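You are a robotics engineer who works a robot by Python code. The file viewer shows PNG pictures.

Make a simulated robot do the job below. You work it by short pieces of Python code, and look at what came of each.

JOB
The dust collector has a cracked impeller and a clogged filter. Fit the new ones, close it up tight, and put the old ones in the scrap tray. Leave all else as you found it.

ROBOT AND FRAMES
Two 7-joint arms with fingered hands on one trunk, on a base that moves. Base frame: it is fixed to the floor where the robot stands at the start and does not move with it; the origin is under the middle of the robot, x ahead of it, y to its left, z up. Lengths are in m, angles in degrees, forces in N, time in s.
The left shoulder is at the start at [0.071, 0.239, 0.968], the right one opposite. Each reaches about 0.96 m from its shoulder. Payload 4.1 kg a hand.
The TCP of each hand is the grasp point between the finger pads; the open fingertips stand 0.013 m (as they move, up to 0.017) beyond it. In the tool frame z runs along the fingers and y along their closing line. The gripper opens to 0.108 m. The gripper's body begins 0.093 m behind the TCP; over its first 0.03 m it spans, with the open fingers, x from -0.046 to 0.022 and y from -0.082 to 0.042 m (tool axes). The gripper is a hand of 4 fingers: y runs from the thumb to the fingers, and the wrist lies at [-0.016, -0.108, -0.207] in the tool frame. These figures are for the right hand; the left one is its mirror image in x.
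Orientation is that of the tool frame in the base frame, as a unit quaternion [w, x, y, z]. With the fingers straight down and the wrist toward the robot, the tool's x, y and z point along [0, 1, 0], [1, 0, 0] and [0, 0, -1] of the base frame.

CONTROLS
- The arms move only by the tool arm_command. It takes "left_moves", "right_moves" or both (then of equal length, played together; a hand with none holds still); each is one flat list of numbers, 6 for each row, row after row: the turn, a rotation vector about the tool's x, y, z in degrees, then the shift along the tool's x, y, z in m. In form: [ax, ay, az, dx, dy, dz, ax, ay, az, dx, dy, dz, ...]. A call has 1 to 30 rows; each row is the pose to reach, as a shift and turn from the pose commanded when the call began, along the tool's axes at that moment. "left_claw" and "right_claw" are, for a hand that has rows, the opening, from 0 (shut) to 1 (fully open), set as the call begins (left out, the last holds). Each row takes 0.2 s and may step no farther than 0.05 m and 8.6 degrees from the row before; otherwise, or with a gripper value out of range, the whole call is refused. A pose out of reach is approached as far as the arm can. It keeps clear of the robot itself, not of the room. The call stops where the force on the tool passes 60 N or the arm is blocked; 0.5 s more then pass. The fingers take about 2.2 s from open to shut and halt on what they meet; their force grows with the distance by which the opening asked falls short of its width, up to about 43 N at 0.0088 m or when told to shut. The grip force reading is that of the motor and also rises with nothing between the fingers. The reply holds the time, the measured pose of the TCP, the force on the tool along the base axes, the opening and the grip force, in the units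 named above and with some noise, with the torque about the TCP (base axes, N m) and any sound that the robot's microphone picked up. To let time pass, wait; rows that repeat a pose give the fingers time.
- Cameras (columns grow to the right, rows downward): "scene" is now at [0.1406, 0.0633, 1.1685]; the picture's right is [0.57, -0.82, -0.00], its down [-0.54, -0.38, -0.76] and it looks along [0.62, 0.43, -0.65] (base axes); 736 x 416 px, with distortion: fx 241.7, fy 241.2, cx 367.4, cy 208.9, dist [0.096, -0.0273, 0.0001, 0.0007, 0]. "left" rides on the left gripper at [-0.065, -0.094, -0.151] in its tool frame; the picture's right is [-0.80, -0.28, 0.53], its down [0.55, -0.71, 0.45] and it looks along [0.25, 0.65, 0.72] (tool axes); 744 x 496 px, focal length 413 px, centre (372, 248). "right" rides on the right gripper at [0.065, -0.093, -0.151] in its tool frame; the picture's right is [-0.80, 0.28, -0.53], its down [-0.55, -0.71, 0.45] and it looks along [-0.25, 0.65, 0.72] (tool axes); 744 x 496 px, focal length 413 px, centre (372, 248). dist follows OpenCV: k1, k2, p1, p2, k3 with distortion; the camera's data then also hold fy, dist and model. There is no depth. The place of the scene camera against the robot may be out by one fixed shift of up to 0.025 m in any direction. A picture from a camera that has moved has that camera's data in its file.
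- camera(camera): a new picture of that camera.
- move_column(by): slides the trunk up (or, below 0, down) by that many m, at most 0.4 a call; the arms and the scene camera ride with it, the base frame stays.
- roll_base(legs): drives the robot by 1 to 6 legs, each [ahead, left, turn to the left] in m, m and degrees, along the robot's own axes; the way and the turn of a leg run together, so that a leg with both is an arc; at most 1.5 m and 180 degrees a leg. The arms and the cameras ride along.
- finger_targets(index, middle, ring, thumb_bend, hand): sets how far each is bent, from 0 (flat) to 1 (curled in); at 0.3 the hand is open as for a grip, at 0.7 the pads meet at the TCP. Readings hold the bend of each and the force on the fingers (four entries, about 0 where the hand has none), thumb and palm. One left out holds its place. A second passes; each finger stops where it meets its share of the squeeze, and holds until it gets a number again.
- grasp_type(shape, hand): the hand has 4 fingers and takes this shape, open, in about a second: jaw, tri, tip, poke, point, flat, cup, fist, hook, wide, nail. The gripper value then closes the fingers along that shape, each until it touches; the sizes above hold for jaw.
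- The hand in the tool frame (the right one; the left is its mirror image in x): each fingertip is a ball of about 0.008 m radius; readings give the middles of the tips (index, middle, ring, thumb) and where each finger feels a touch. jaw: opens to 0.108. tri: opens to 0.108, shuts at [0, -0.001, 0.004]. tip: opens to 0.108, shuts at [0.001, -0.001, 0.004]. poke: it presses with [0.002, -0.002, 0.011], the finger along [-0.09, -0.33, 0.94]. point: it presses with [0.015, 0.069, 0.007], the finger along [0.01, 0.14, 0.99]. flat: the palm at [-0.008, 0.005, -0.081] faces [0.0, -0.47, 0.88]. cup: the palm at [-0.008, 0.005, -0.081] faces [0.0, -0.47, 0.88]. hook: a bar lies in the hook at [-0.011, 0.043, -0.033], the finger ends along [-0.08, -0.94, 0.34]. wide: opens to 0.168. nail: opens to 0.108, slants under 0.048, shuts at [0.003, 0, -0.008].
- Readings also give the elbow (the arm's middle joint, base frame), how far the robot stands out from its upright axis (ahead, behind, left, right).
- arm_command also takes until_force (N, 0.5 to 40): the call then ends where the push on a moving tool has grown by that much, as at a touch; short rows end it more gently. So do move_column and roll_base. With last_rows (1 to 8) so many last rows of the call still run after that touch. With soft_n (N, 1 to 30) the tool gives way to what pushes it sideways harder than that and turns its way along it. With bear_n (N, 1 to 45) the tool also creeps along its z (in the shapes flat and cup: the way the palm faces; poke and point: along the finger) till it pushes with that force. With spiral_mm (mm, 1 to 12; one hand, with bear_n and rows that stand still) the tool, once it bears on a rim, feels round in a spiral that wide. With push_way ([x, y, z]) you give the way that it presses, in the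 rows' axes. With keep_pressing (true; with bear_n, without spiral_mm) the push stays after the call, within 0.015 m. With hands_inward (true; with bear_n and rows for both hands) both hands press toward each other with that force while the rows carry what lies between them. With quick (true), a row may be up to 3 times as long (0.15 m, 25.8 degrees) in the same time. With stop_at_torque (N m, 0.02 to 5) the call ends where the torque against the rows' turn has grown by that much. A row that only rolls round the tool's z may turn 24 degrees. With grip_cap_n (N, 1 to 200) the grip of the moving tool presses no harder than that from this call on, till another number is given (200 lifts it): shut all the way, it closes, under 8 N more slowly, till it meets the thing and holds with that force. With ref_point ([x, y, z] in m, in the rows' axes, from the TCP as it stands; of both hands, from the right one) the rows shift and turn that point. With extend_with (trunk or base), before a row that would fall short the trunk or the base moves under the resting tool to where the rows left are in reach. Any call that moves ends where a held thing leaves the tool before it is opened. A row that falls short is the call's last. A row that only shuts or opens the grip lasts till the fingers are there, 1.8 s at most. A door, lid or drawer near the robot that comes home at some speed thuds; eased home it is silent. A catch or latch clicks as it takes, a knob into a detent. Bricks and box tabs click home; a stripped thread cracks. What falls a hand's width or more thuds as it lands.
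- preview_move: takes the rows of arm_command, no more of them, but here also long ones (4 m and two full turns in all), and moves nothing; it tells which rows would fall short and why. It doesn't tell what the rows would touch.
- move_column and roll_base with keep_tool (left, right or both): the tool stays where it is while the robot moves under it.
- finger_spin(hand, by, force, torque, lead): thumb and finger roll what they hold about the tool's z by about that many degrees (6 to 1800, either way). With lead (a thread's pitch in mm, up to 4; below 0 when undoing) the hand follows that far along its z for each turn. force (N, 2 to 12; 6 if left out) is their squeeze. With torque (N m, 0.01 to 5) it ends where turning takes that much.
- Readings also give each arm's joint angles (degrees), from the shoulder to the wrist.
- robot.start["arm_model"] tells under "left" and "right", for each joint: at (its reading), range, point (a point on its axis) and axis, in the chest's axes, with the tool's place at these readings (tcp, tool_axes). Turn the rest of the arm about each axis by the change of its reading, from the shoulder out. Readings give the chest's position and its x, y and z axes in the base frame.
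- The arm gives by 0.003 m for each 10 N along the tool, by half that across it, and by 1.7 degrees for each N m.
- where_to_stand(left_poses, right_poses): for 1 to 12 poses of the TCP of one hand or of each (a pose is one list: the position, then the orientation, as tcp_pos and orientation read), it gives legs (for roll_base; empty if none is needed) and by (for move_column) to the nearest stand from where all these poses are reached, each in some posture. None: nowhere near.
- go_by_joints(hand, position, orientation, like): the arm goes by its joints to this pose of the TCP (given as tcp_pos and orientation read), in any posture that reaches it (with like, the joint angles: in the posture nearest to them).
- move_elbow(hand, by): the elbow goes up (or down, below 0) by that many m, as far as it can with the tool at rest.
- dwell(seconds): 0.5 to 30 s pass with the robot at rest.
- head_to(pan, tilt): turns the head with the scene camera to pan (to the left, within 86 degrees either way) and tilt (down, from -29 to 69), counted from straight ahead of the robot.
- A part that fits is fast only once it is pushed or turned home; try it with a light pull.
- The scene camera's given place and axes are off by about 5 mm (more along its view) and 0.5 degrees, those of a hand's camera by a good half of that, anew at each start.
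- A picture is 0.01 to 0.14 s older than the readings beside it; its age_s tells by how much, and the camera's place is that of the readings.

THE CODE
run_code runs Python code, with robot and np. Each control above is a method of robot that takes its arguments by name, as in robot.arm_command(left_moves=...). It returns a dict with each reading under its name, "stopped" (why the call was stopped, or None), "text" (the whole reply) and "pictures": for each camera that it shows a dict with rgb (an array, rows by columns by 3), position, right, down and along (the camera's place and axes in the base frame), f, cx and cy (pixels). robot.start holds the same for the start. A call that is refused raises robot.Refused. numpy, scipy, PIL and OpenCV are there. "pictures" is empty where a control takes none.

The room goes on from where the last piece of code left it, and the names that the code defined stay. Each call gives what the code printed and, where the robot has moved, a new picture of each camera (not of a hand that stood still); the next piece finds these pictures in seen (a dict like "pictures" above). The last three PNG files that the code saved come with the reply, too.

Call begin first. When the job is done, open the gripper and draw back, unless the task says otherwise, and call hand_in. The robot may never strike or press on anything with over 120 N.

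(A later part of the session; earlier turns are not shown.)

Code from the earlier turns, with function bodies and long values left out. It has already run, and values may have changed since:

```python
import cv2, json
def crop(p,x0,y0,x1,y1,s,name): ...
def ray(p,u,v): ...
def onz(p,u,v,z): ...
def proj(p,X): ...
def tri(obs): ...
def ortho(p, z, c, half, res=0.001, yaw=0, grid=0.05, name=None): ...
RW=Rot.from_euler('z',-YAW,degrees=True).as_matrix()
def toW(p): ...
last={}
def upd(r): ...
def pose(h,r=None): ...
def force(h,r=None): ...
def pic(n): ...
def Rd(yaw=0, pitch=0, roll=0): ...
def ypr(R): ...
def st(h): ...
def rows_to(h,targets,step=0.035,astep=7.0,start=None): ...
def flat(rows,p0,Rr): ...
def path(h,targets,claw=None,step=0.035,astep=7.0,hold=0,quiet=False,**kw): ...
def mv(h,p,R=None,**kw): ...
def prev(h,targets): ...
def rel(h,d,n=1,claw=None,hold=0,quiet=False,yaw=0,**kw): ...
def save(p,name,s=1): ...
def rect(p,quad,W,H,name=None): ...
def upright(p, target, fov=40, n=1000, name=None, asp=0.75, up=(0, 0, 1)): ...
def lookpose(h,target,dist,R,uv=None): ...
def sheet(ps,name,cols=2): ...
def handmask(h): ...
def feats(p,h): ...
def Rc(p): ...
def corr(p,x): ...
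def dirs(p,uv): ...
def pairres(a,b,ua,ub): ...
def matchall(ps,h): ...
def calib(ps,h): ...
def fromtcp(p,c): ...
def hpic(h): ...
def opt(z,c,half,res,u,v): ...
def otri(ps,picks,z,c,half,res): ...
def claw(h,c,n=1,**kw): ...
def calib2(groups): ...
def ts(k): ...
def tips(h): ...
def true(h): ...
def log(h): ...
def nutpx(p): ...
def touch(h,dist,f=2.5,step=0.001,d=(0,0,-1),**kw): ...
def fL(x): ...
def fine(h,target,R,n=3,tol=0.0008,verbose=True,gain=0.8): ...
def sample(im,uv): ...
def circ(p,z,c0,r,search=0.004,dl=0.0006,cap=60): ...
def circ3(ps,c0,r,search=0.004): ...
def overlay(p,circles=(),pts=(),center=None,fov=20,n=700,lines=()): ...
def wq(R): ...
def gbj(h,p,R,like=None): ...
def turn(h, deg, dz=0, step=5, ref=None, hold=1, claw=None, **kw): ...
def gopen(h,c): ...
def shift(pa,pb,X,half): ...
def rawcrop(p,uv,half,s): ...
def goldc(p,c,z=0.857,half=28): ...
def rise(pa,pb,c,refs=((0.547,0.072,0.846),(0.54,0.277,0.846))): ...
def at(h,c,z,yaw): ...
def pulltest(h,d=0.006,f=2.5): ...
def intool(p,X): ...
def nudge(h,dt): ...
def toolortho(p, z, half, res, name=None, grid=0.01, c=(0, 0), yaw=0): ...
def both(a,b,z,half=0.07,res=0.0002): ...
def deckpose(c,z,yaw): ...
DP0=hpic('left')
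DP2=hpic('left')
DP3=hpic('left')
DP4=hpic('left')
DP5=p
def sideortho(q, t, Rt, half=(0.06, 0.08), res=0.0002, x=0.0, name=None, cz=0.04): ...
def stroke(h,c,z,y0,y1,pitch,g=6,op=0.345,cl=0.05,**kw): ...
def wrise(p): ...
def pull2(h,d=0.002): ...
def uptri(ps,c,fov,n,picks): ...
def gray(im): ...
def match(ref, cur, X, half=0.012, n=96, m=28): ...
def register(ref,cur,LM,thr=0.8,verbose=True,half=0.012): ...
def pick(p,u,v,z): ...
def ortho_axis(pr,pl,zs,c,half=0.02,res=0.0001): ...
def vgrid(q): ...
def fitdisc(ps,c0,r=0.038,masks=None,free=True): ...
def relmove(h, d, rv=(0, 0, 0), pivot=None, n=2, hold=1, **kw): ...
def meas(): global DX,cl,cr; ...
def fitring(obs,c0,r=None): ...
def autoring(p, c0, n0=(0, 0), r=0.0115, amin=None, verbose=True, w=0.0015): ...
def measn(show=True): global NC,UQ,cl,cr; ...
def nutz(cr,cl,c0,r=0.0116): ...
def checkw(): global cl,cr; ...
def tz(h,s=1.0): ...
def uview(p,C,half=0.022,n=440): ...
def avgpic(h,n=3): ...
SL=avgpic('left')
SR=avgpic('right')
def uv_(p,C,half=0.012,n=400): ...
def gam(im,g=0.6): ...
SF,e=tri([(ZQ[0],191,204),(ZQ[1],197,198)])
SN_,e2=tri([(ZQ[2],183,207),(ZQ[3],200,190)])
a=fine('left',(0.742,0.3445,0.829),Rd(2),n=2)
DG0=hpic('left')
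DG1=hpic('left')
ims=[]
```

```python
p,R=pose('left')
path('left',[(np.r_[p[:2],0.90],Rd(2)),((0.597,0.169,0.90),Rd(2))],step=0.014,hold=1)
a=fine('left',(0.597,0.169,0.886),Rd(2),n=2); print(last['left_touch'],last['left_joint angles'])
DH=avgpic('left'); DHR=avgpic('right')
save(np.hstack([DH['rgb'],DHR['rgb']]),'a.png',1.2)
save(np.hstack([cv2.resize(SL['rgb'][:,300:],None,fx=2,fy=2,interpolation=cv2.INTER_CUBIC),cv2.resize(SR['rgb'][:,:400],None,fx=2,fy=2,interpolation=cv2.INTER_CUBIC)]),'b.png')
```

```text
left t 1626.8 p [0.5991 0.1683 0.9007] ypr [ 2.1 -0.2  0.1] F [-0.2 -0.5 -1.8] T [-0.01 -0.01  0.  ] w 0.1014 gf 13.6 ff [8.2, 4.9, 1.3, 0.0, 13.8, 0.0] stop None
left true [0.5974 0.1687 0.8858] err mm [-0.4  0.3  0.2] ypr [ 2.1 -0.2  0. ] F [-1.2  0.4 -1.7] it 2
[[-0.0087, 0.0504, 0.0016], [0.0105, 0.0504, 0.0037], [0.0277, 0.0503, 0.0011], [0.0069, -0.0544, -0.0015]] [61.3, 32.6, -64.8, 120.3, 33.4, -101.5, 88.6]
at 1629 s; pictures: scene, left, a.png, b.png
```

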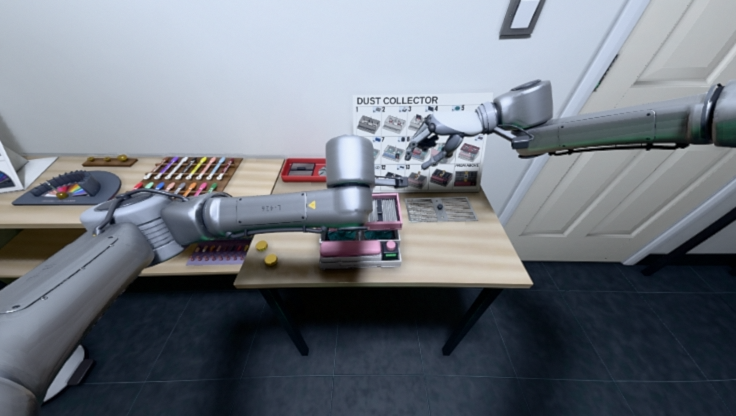

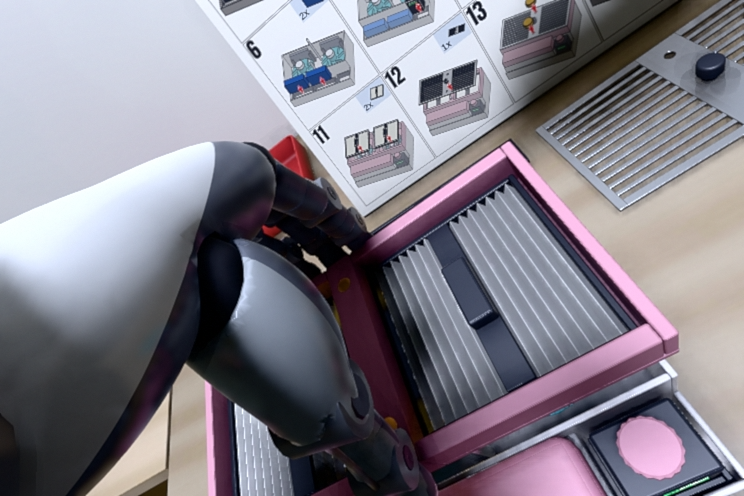

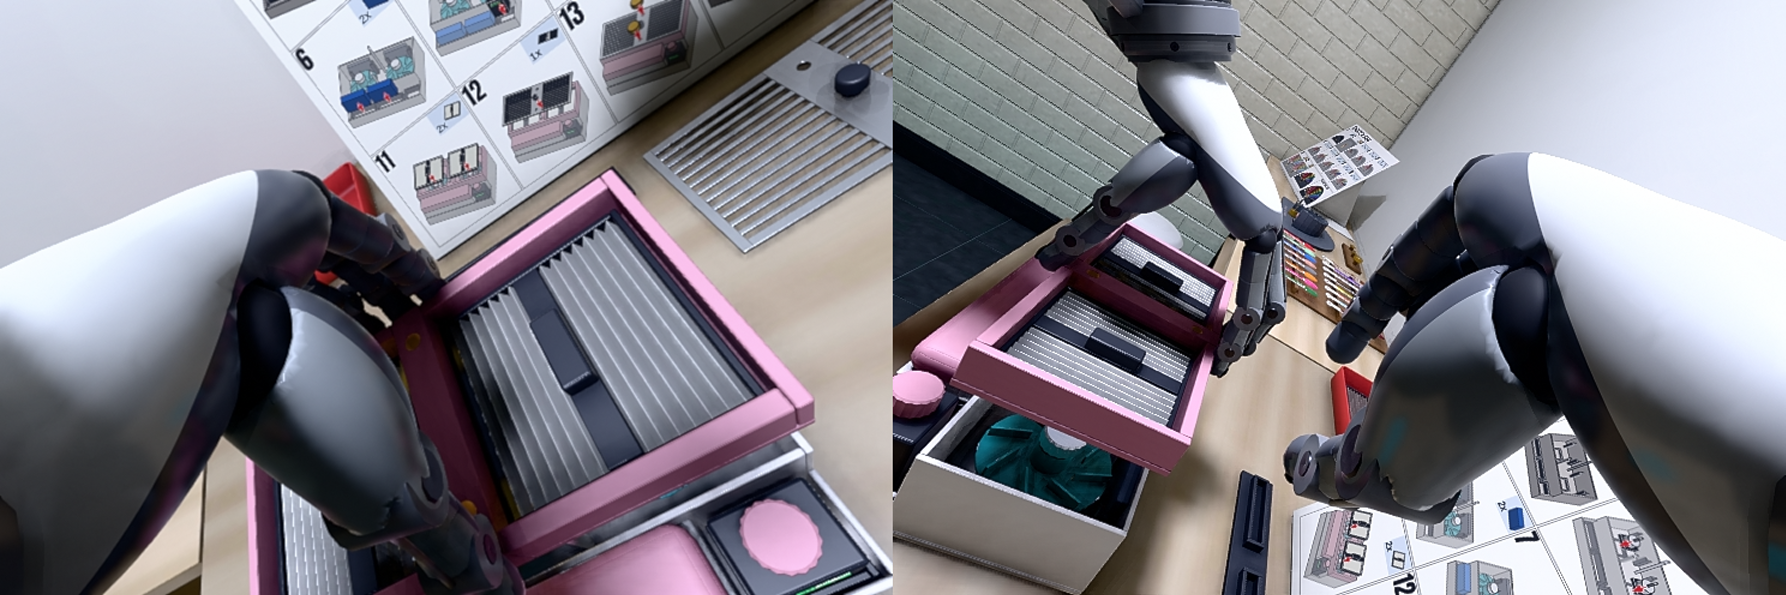

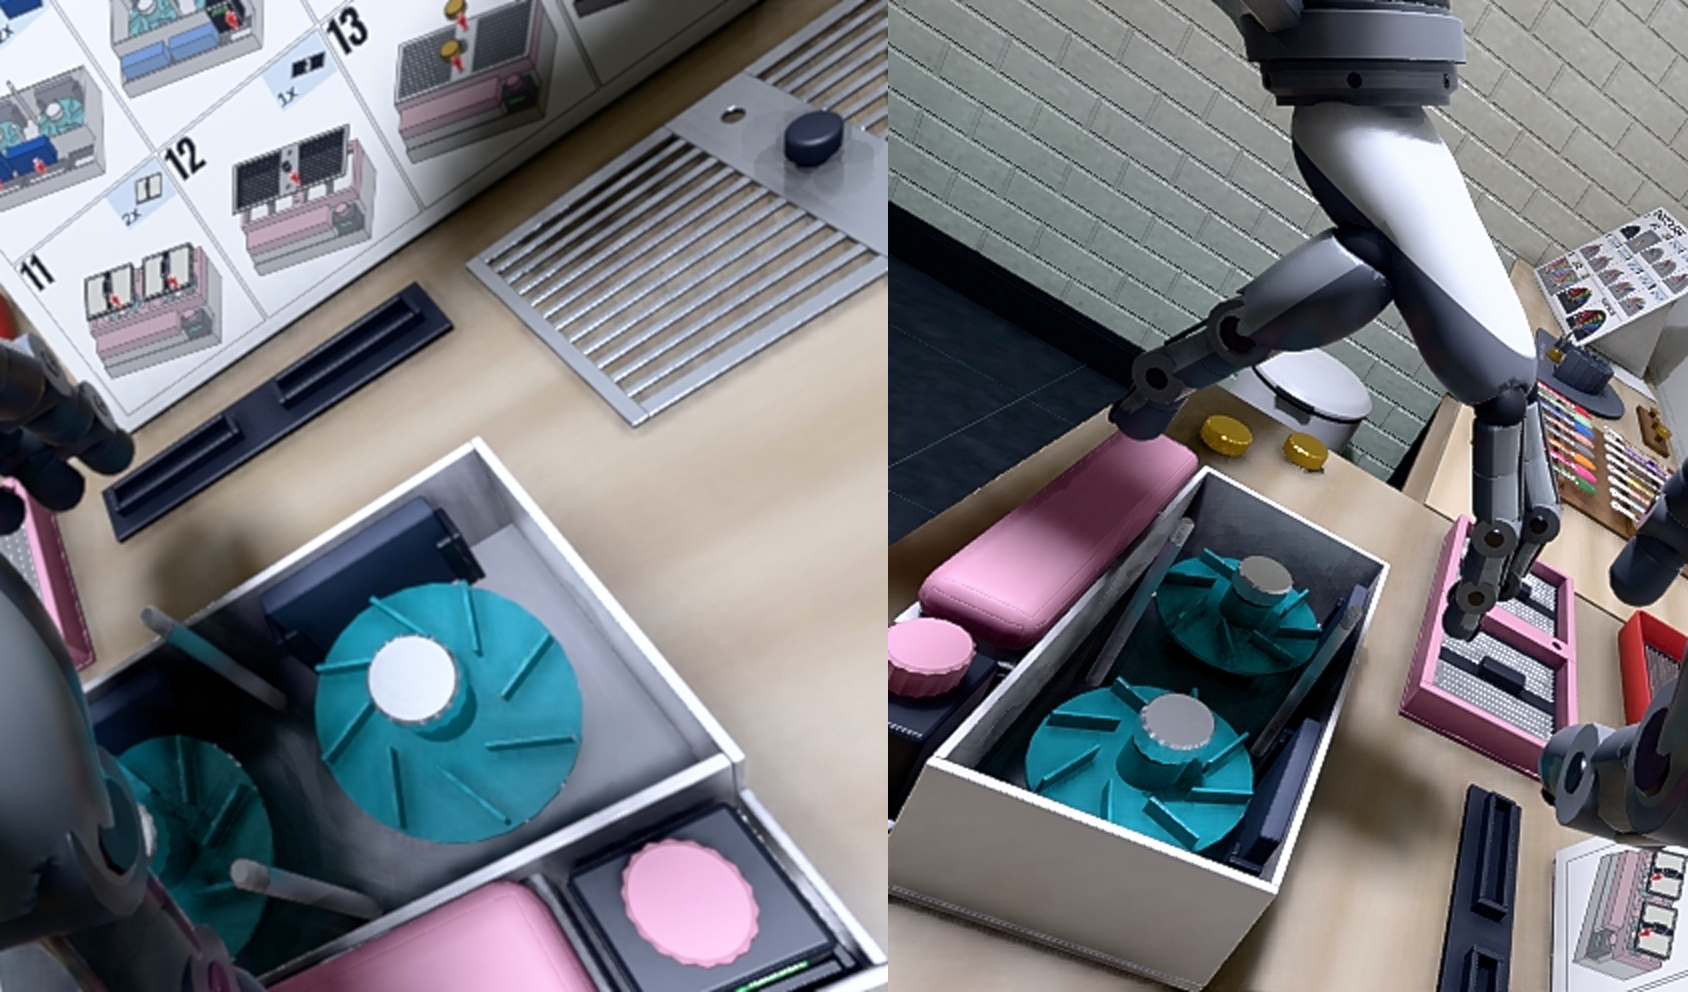

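```python
LSL=[pick(SL,u/2+300,v/2,z) for u,v,z in [(692,902,.825),(738,760,.82),(468,265,.764),(635,425,.764),(733,114,.764),(815,130,.777),(128,430,.762),(187,157,.82),(348,30,.83),(35,272,.82),(470,70,.80),(300,200,.80),(500,885,.82),(830,930,.815)]]
LSR=[pick(SR,(u-888)/2,v/2,z) for u,v,z in [(935,650,.825),(935,760,.82),(1275,888,.82),(1203,975,.765),(1490,800,.765),(1490,910,.77),(1555,850,.765),(925,590,.82),(1600,260,.9),(1640,875,.80),(1630,620,.785),(1630,430,.77),(1000,265,0.05)]]
dl=register(SL,DH,LSL); dr=register(SR,DHR,LSR)
zt=0.889
HF0=np.r_[SF[:2],zt]; HN0=np.r_[SN_[:2],zt]; CF0=np.array([0.651,0.076,zt]); CN0=np.array([0.547,0.072,zt])
ZD=[uv_(p,C,0.015,440) for p in (dl,dr) for C in (HF0,HN0,CF0,CN0)]
sheet([gam(q['rgb']) for q in ZD],'a.png',cols=4)
```

```text
reg n 14 dp [-0.3  0.7  0. ] dr [ 0.1   0.07 -0.03] res [0.3, 0.6, 0.2, 0.3, 0.2, 0.3, 4.2, 0.3, 0.8, 0.3, 0.1, 0.1, 0.4, 5.7]
reg n 11 dp [-1.   0.8 -0.2] dr [-0.04  0.08  0.03] res [0.0, 0.0, 0.1, 0.0, 0.0, 0.0, 0.0, 0.0, 0.0, 0.0, 0.0]
at 1629 s; pictures: a.png
```

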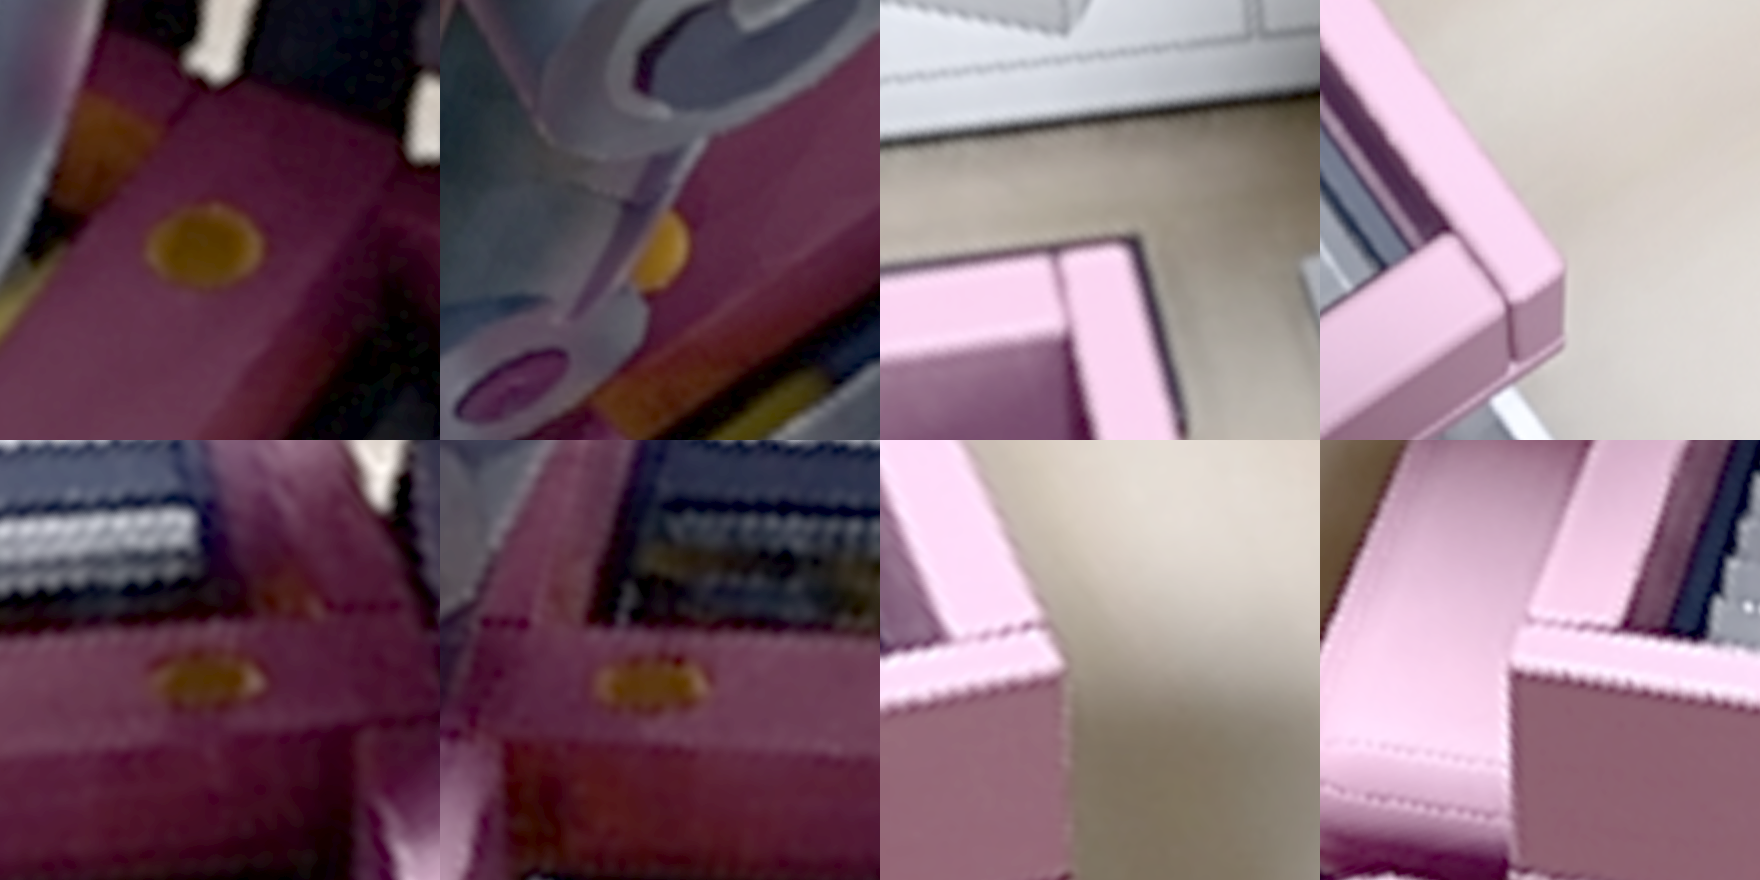

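```python
pk=[((206,248),(208,242)),((194,243),(213,245)),((250,245),(182,228)),((242,268),(193,228))]
DPts=[]
for i,(a_,b_) in enumerate(pk):
    X,e=tri([(ZD[i],*a_),(ZD[4+i],*b_)]); DPts.append(X); print(X,e)
DPts=np.array(DPts)
print('far off',(DPts[0]-SF)*1000,'near off',(DPts[1]-SN_)*1000)
A=np.c_[DPts[:,:2]-DPts[:2,:2].mean(0),np.ones(4)]; co=np.linalg.lstsq(A,DPts[:,2],rcond=None)[0]; print('slope deg',np.degrees(co[:2]),co[2],A@co-DPts[:,2])
print('yaw holes',np.degrees(np.arctan2(*(DPts[0]-DPts[1])[[1,0]])),'yaw corners',np.degrees(np.arctan2(*(DPts[2]-DPts[3])[[1,0]])),'studs',np.degrees(np.arctan2(*(SF-SN_)[[1,0]])))
# housing rim corners for comparison
HC=[uv_(p,C,0.015,440) for p in (SL,SR) for C in (np.r_[CF0[:2],0.82],np.r_[CN0[:2],0.82])]
sheet([q['rgb'] for q in HC],'a.png',cols=4)
print(dl['ttrue'],[intool(dl,X) for X in DPts])
```

```text
[0.63   0.1781 0.8869] [0.0001, 0.0001]
[0.5574 0.1759 0.8859] [0.0004, 0.0004]
[0.6478 0.0746 0.8899] [0.0003, 0.0003]
[0.5444 0.0725 0.8871] [0.0006, 0.0006]
far off [-0.838   0.6026 32.1479] near off [-1.037   1.339  30.9257]
slope deg [ 1.3156 -1.1341] 0.8863732861534817 [ 0.0003 -0.0003 -0.0002  0.0002]
yaw holes 1.7634633735573062 yaw corners 1.1496090844348257 studs 2.350598563868602
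[0.597  0.1696 0.8858] [array([ 0.0073,  0.0333, -0.0012]), array([ 0.0077, -0.0393,  0.0001]), array([-0.0968,  0.0474, -0.0045]), array([-0.0952, -0.056 , -0.0012])]
at 1629 s; pictures: a.png
```

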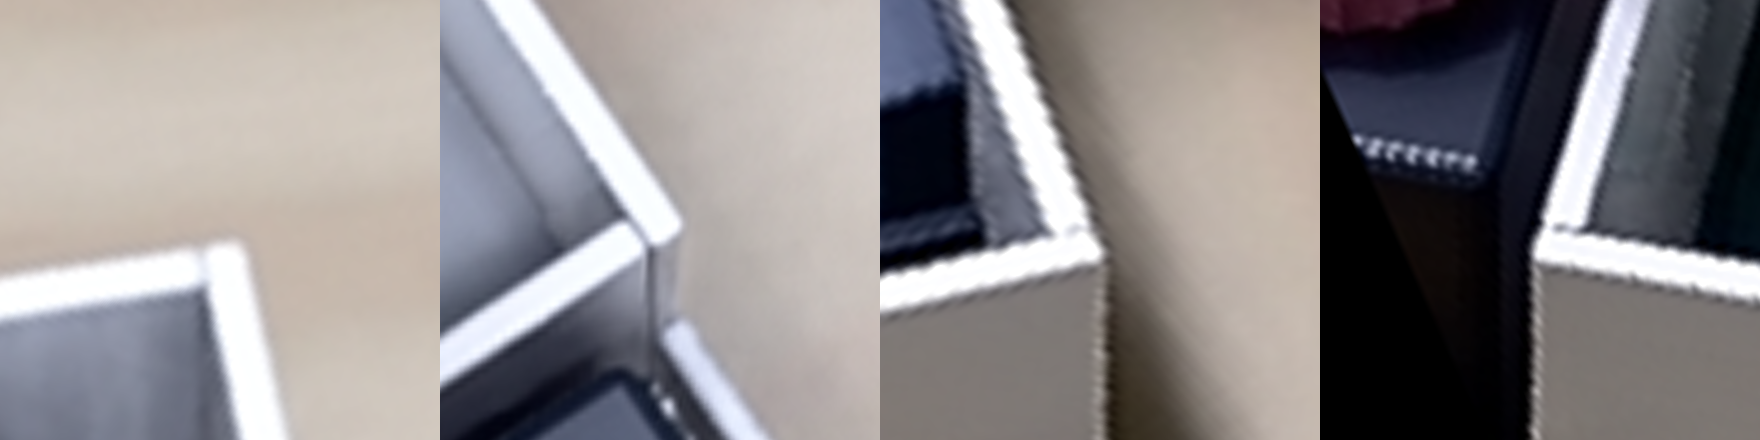

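```python
HFc,e=tri([(HC[0],241,243),(HC[2],224,255)]); HNc,e2=tri([(HC[1],242,225),(HC[3],215,258)]); print(HFc,e,HNc,e2)
DTool=[intool(dl,X) for X in DPts]; dl0,dr0=dl,dr
def measd():
    global dl,dr,DN
    dl=register(SL,hpic('left'),LSL,verbose=False); dr=register(SR,hpic('right'),LSR,verbose=False)
    DN=[]
    for i,T in enumerate(DTool):
        X=dl['ttrue']+dl['Rtrue']@T; uvs=[]
        for p0,p in ((dl0,dl),(dr0,dr)):
            # move the old camera along with the deck, then match
            q=dict(p0); dR=dl['Rtrue']@dl0['Rtrue'].T; q['position']=dl['ttrue']+dR@(p0['position']-dl0['ttrue'])
            for k in ('right','down','along'): q[k]=dR@p0[k]
            uv,s=match(q,p,X+(np.array([0,0.002,0]) if i>1 else 0),half=0.007); uv=uv+proj(p,X)-proj(p,X+(np.array([0,0.002,0]) if i>1 else 0)); uvs.append((p,*uv))
        DN.append(tri(uvs)[0])
    DN=np.array(DN)
    A=np.c_[DN[:,:2]-DN[:2,:2].mean(0),np.ones(4)]; co=np.linalg.lstsq(A,DN[:,2],rcond=None)[0]
    print('far',((DN[0]-SF)*1000).round(1),'near',((DN[1]-SN_)*1000).round(1),'cF',((DN[2]-HFc)*1000).round(1),'cN',((DN[3]-HNc)*1000).round(1),'slope',np.degrees(co[:2]).round(1),'tcp',dl['ttrue'],'F',force('left').round(1))
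c=DPts[:2].mean(0); tg=(SF+SN_)/2
relmove('left',np.r_[tg[:2]-c[:2],-0.004],(1.1,1.2,0.7),pivot=c-dl['ttrue'],n=4)
measd()
```

```text
[0.6508 0.0747 0.8176] [0.0002, 0.0002] [0.5467 0.0707 0.8173] [0.0003, 0.0003]
far [-0.6 -0.8 27.6] near [-0.9 -1.4 28.1] cF [-1.  -1.3 66.1] cN [-0.6 -0.4 65.3] slope [ 0.2 -0.2] tcp [0.5978 0.1682 0.8813] F [ 0.1 -0.5 -1.5]
at 1630 s; pictures: scene, left
```

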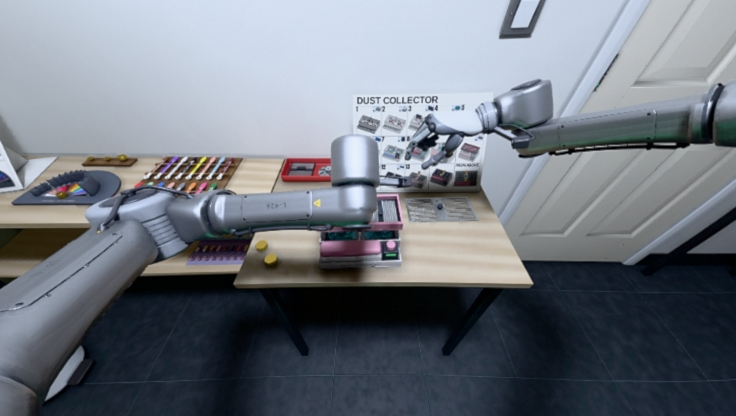

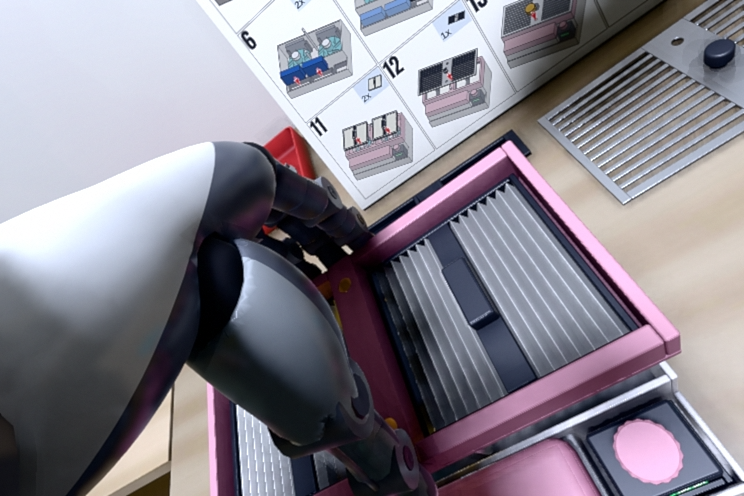

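```python
def derr():
    return np.mean([(DN[0]-SF)[:2],(DN[1]-SN_)[:2],(DN[2]-HFc)[:2],(DN[3]-HNc)[:2]],0)
e=derr(); relmove('left',(-e[0],-e[1],-0.0005),n=2); measd()
e=derr()*0.6
r=relmove('left',(-e[0],-e[1],-0.008),n=12,until_force=2.5); print(r['stopped'],r.get('sound')); measd()
```

```text
far [-0.2  0.8 26.3] near [-0.7 -0.6 27.4] cF [-0.5  0.7 65.8] cN [-0.1  1.3 65. ] slope [ 0.1 -0.6] tcp [0.5982 0.1697 0.8789] F [ 0.1  0.6 -0.7]
None None
far [-0.5 -0.3 18.6] near [-0.2 -1.  19.1] cF [-0.   0.1 56.2] cN [-1.2  0.  55.7] slope [0.1 0.2] tcp [0.5987 0.1693 0.8709] F [-0.1 -0.1 -1.6]
at 1634 s; pictures: scene, left
```

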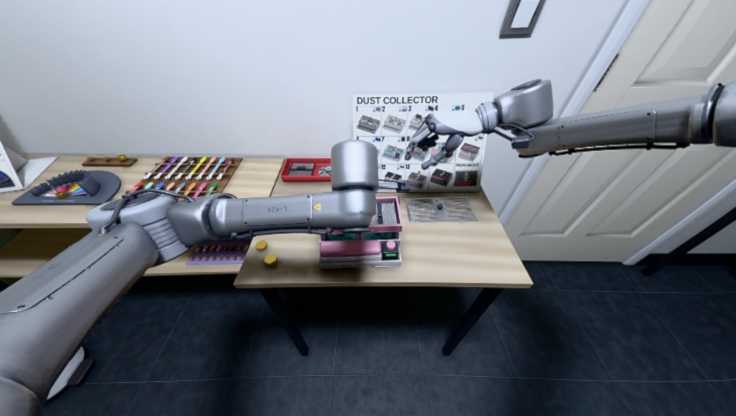

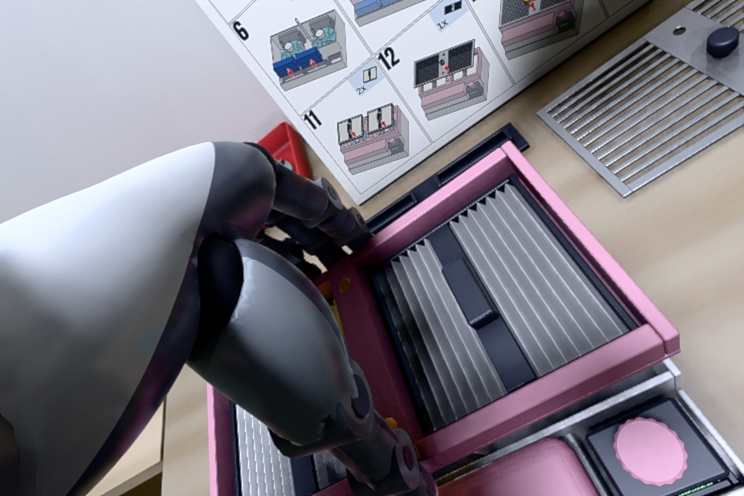

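```python
for dz in (0.010,0.010,0.008,0.008):
    e=derr()*0.5
    r=relmove('left',(-e[0],-e[1],-dz),n=12,until_force=3); print(r['stopped'],r.get('sound')); measd()
    if r['stopped']: break
print(last['left_touch'],last['left_finger forces'])
sheet([DP0,dl,dr,dr0],'a.png')
```

```text
stopped in row 9 (left hand): the force on the tool changed by as much as was asked; the commanded pose now lies on the row's line, as far along as the tool got None
far [-1.6 -0.8 14.7] near [ 0.1 -0.2 14.1] cF [ 0.4  0.3 50.6] cN [-0.9  0.5 50.9] slope [0.1 0.6] tcp [0.5989 0.1697 0.8667] F [-0.3  0.1 -2.4]
[[-0.0095, 0.0489, 0.0021], [0.0107, 0.0495, 0.0039], [0.0269, 0.0506, 0.0013], [0.0071, -0.0534, -0.0011]] [8.2, 4.3, 1.4, 0.1, 13.6, 0.0]
at 1637 s; pictures: scene, left, a.png
```

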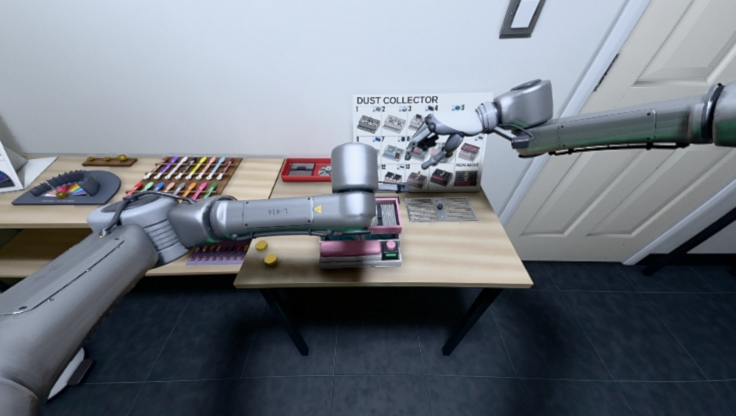

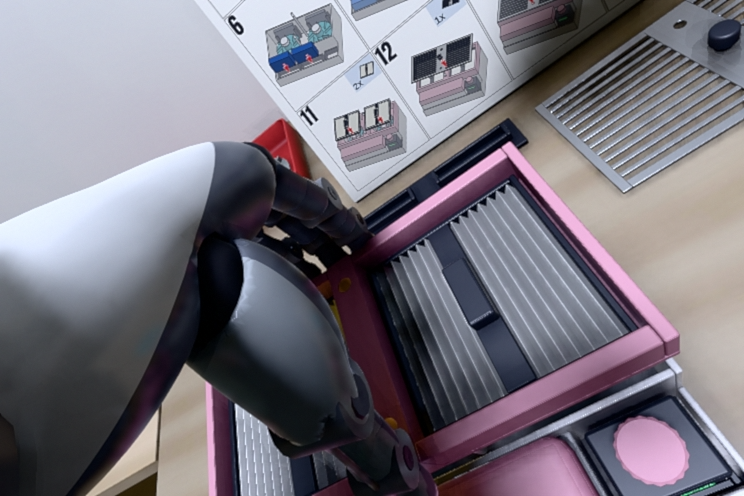

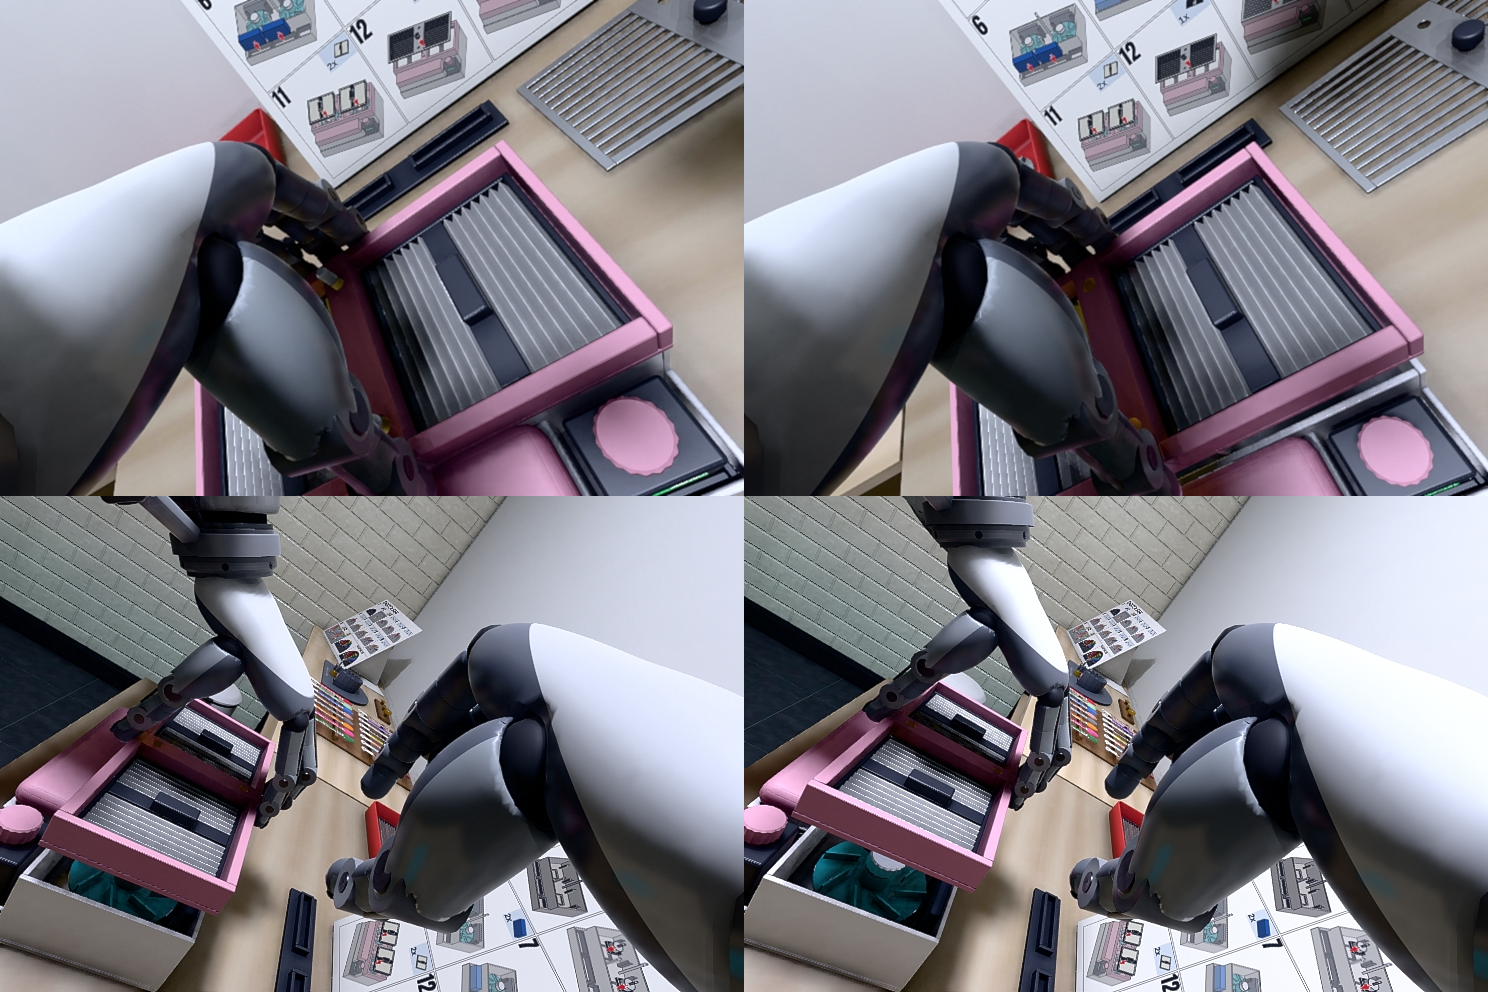

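```python
for dz in (0.004,0.006,0.007,0.007):
    r=relmove('left',(0,0,-dz),n=8,until_force=3.5); print(r['stopped'],r.get('sound'),(RW@np.array(last['left_torque'])).round(2),force('left').round(1)); measd()
    if r['stopped']: break
print(last['left_touch'],last['left_finger forces'])
```

```text
None None [-0.01  0.03  0.01] [ 0.3 -0.1 -1. ]
far [-2.7 -1.3 12.1] near [ 0.4  0.5 10. ] cF [ 0.5  0.7 48. ] cN [-0.5  1.  47.7] slope [0.7 0.4] tcp [0.5992 0.1702 0.8633] F [ 0.3 -0.1 -1. ]
None None [ 0.05 -0.02 -0.04] [-0.5 -1.3 -1. ]
far [-3.2 -1.8  7.8] near [0.3 0.  4.1] cF [ 0.   0.7 42. ] cN [-0.5  0.8 40.9] slope [1.4 1.1] tcp [0.5993 0.17   0.857 ] F [-0.5 -1.3 -1. ]
None None [-0.01 -0.03 -0.02] [-0.5 -1.1 -1.2]
far [-2.5 -6.1  4.8] near [ 3.7  2.6 -7.6] cF [-0.1  0.9 34.6] cN [-0.5  1.1 33.9] slope [3.4 0.9] tcp [0.5998 0.17   0.8472] F [-0.5 -1.1 -1.2]
None None [ 0.01  0.02 -0.05] [ 0.7 -1.3 -2.2]
far [  5.1  -1.5 -13.9] near [  3.1   1.3 -11.2] cF [ 0.6  0.8 29.2] cN [ 3.5  2.  23. ] slope [ 1.6 -0.6] tcp [0.5995 0.1699 0.8401] F [ 0.7 -1.3 -2.2]
[[-0.0084, 0.0492, 0.0043], [0.0102, 0.0489, 0.0038], [0.0281, 0.0505, 0.0011], [0.0076, -0.0555, 0.0013]] [8.3, 4.2, 1.1, 0.0, 13.1, 0.1]
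at 1646 s; pictures: scene, left
```

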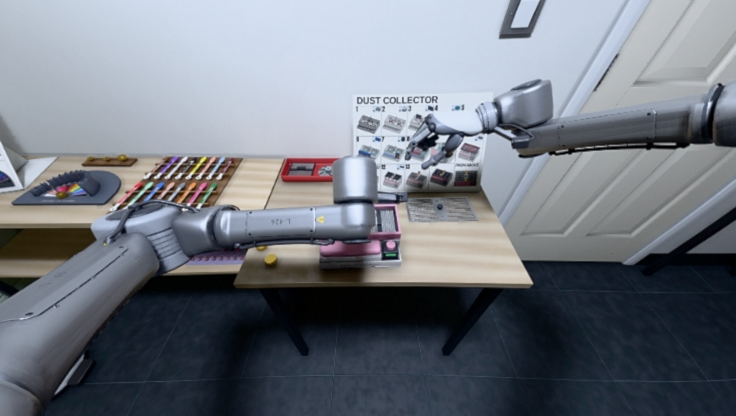

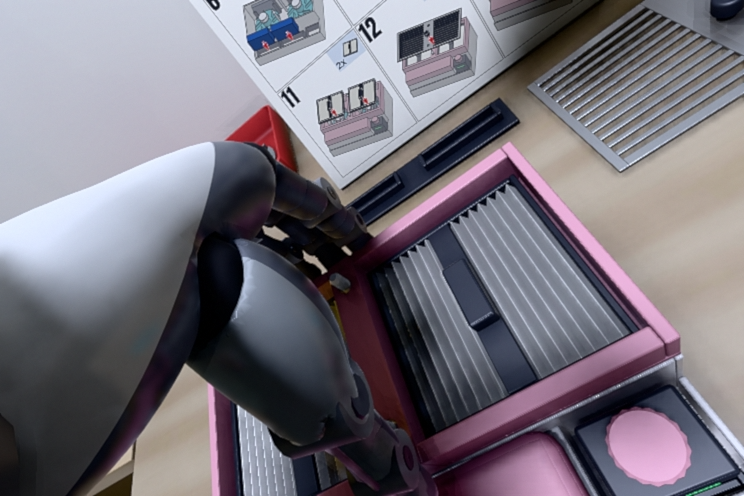

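```python
r=relmove('left',(0,0,-0.008),n=14,until_force=4); print(r['stopped'],r.get('sound')); st('left'); print(last['left_touch'])
a=hpic('left'); b=hpic('right'); print(a['ttrue'])
sheet([upright(b,(0.598,0.075,0.825),35,900)['rgb'],upright(a,(0.56,0.10,0.83),45,900)['rgb']],'a.png')
```

```text
stopped in row 9 (left hand): the force on the tool changed by as much as was asked; the commanded pose now lies on the row's line, as far along as the tool got None
left t 1648.1 p [0.6001 0.1694 0.841 ] ypr [ 3.1 -1.5  1.4] F [ 0.3 -1.1  1. ] T [0.01 0.06 0.01] w 0.101 gf 14.3 ff [8.0, 4.4, 1.1, 0.0, 12.7, 0.1] stop stopped in row 9 (left hand): the force on the tool changed by as much as was asked; the commanded pose now lies on the row's line, as far along as the tool got
[[-0.0074, 0.0499, 0.0032], [0.0098, 0.0492, 0.0042], [0.0276, 0.0497, 0.0006], [0.0072, -0.0548, 0.0001]]
[0.5998 0.168  0.8419]
at 1648 s; pictures: scene, a.png
```

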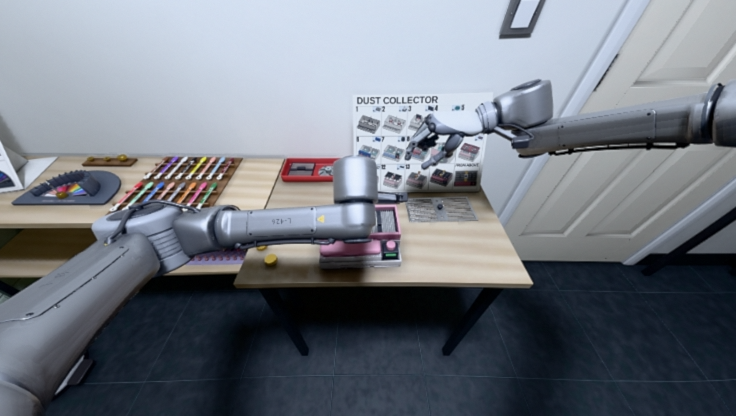

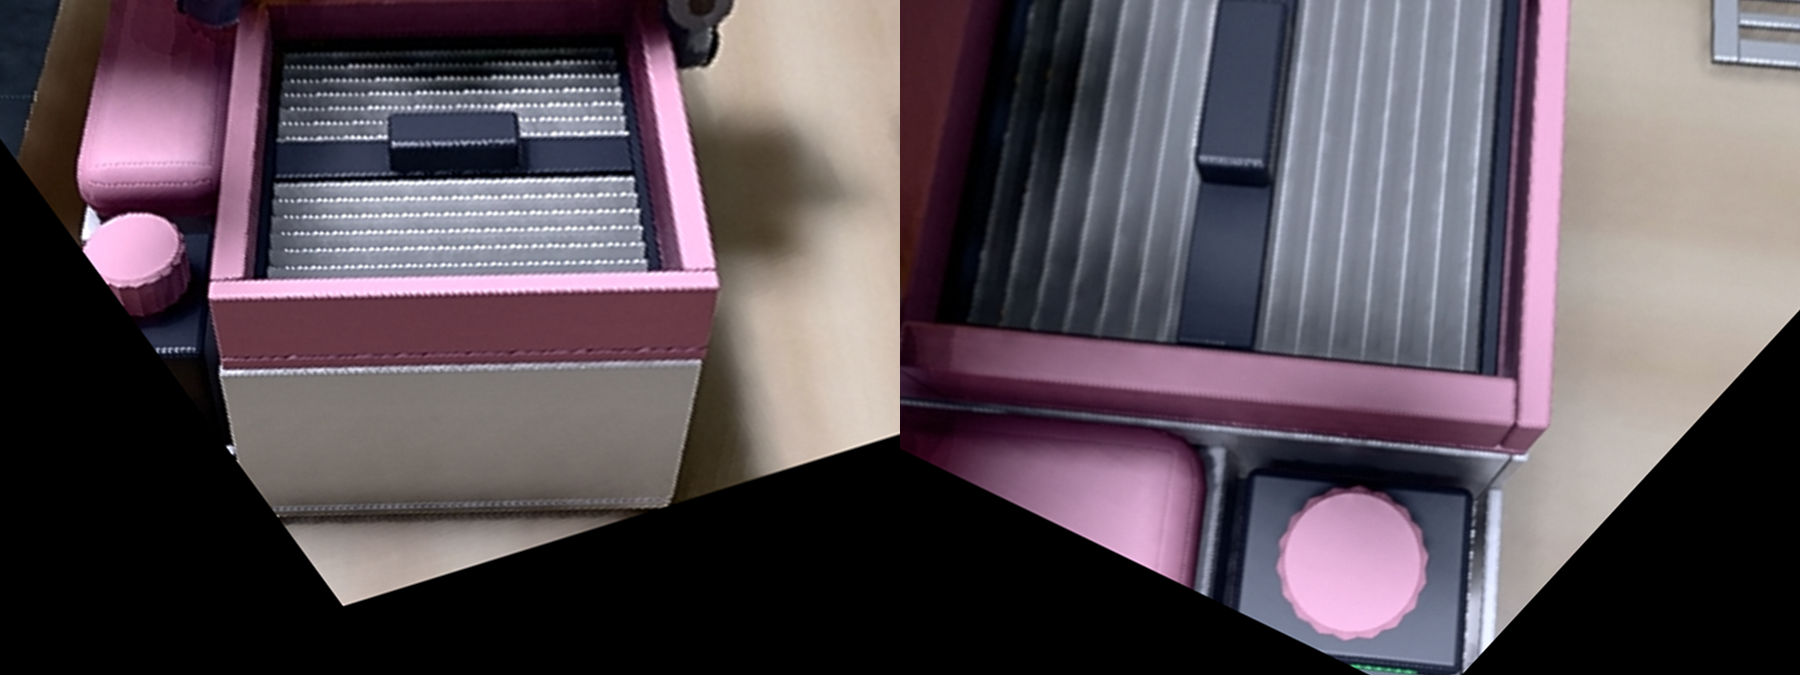

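```python
a=register(SL,a,LSL); b=register(SR,b,LSR)
zt=0.843
ZD2=[uv_(p,C,0.02,440) for p in (a,b) for C in (np.r_[SF[:2],zt],np.r_[SN_[:2],zt],np.r_[HFc[:2],0.83],np.r_[HNc[:2],0.83])]
ZD3=[uv_(DP0,C,0.02,440) for C in (np.r_[SF[:2],zt],np.r_[SN_[:2],zt],np.r_[HFc[:2],0.83],np.r_[HNc[:2],0.83])]
sheet([gam(q['rgb'],0.7) for q in ZD2+ZD3],'a.png',cols=4)
```

```text
reg n 7 dp [-0.1  4.3 -2.4] dr [-0.86  0.05 -0.08] res [0.3, 1.8, 1.7, 6.6, 2.1, 0.7, 1.4]
reg n 11 dp [-1.9  1.4 -0.6] dr [-0.05 -0.03 -0.05] res [0.2, 1.4, 0.1, 0.2, 0.1, 0.3, 0.4, 0.2, 0.2, 0.4, 1.0]
at 1648 s; pictures: a.png
```

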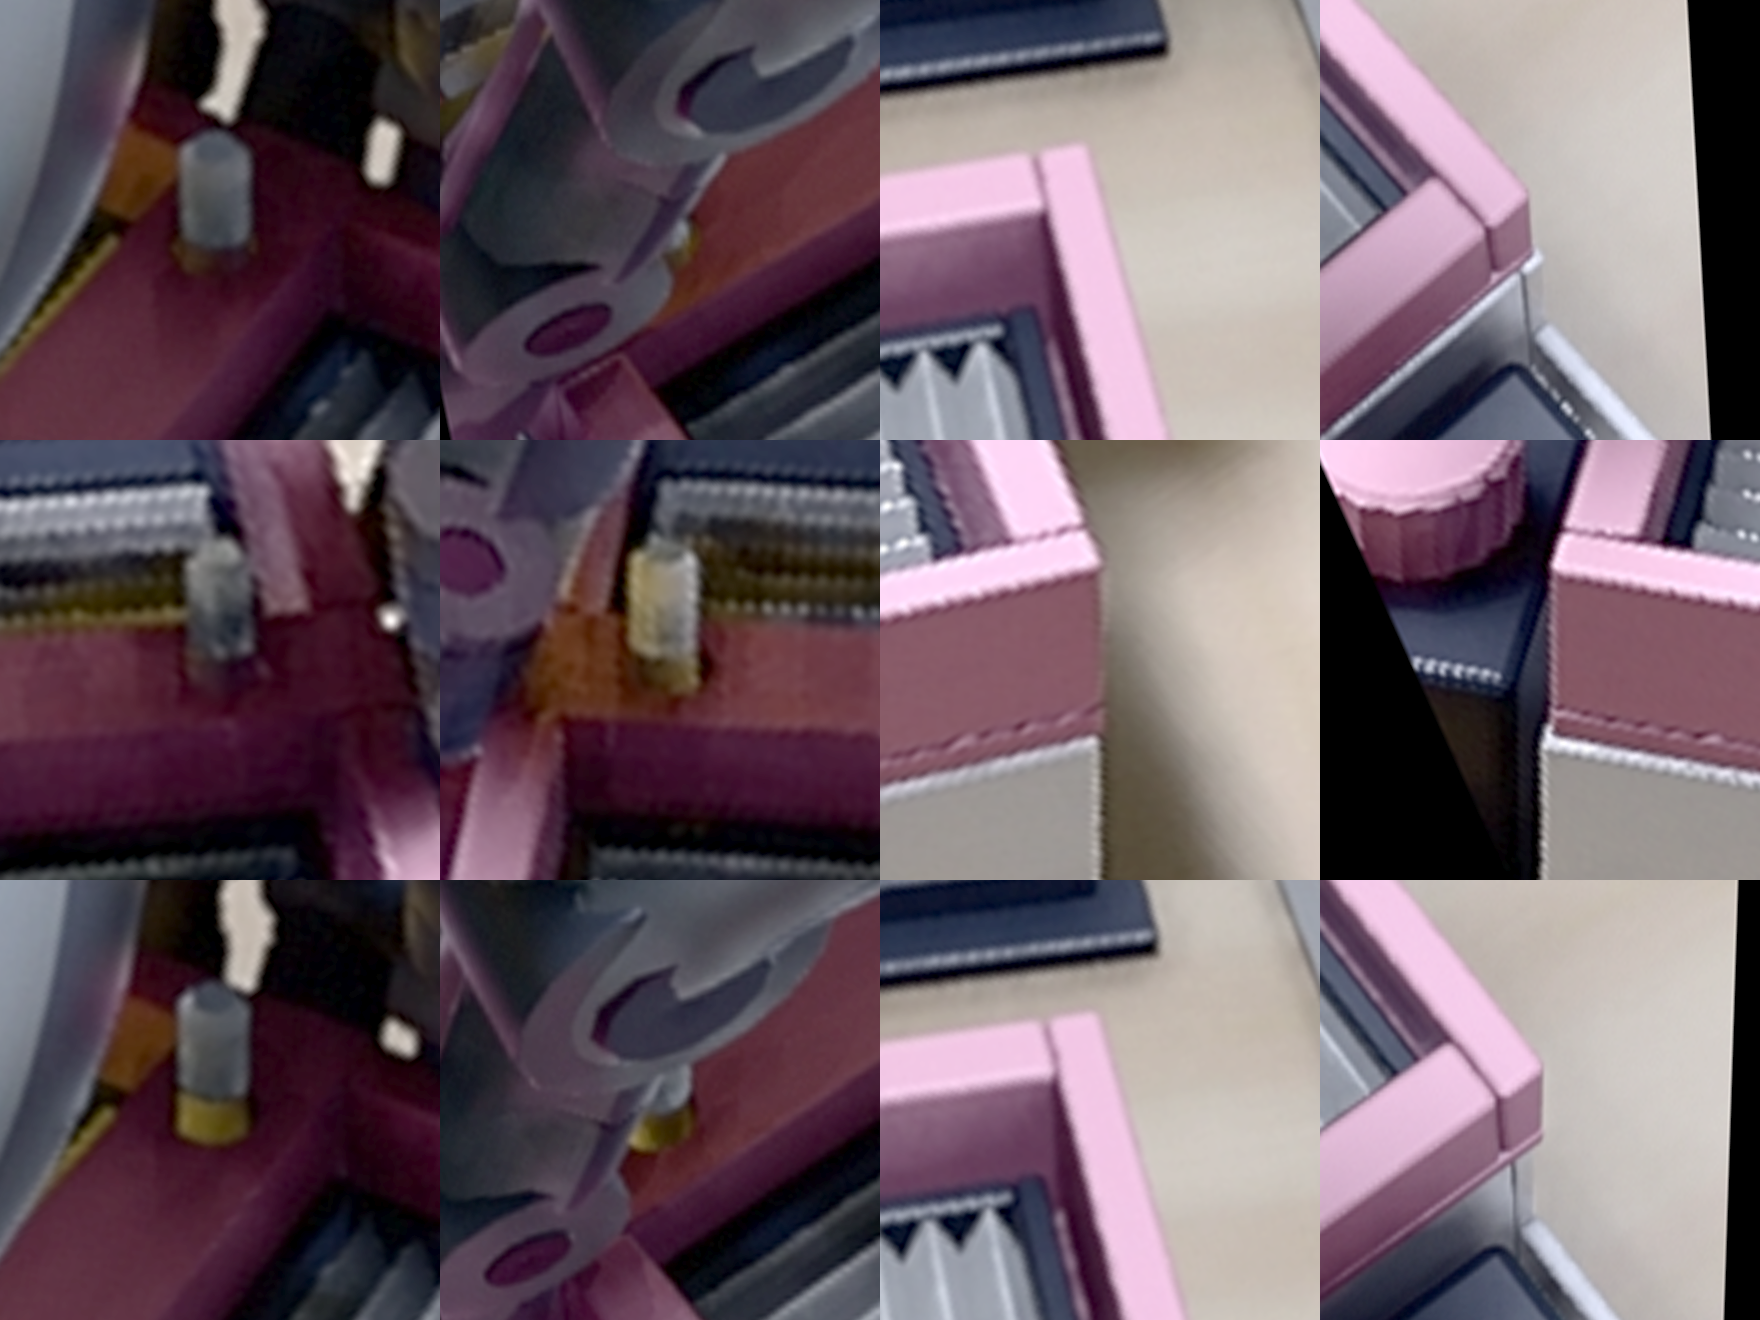

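```python
r=claw('left',0.70,n=4); st('left'); print(r.get('sound'),last['left_touch'])
relmove('left',(0,0,0.02),n=5); 
a=fine('left',SL['ttrue'],Rd(2),n=2); b=hpic('right')
a=register(SL,a,LSL); b=register(SR,b,LSR)
ZD2=[uv_(p,C,0.02,440) for p in (a,b) for C in (np.r_[SF[:2],zt],np.r_[SN_[:2],zt],np.r_[HFc[:2],0.83],np.r_[HNc[:2],0.83])]
sheet([gam(q['rgb'],0.7) for q in ZD2],'a.png',cols=4)
```

```text
left t 1649.9 p [0.6    0.1697 0.8408] ypr [ 3.1 -1.4  1.3] F [0.3 0.1 0.3] T [0.01 0.02 0.  ] w 0.1176 gf 0.0 ff [0.0, 0.1, 0.0, 0.1, 0.1, 0.0] stop None
None [[-0.0074, 0.0499, 0.0032], [0.0098, 0.0492, 0.0042], [0.0276, 0.0497, 0.0006], [0.0072, -0.0548, 0.0001]]
left true [0.5964 0.1675 0.8845] err mm [ 0.9 -0.3  0.2] ypr [ 1.9 -0.3 -0.4] F [0.5 0.2 0.6] it 2
reg n 12 dp [ 0.4  0.2 -0.3] dr [ 0.07  0.01 -0.05] res [0.1, 0.1, 0.4, 0.2, 0.3, 0.4, 0.2, 0.4, 0.3, 0.1, 0.1, 0.9]
reg n 11 dp [-1.9  1.4 -0.7] dr [-0.04 -0.02 -0.05] res [0.2, 1.4, 0.1, 0.2, 0.1, 0.3, 0.4, 0.2, 0.2, 0.4, 1.0]
at 1653 s; pictures: scene, left, a.png
```

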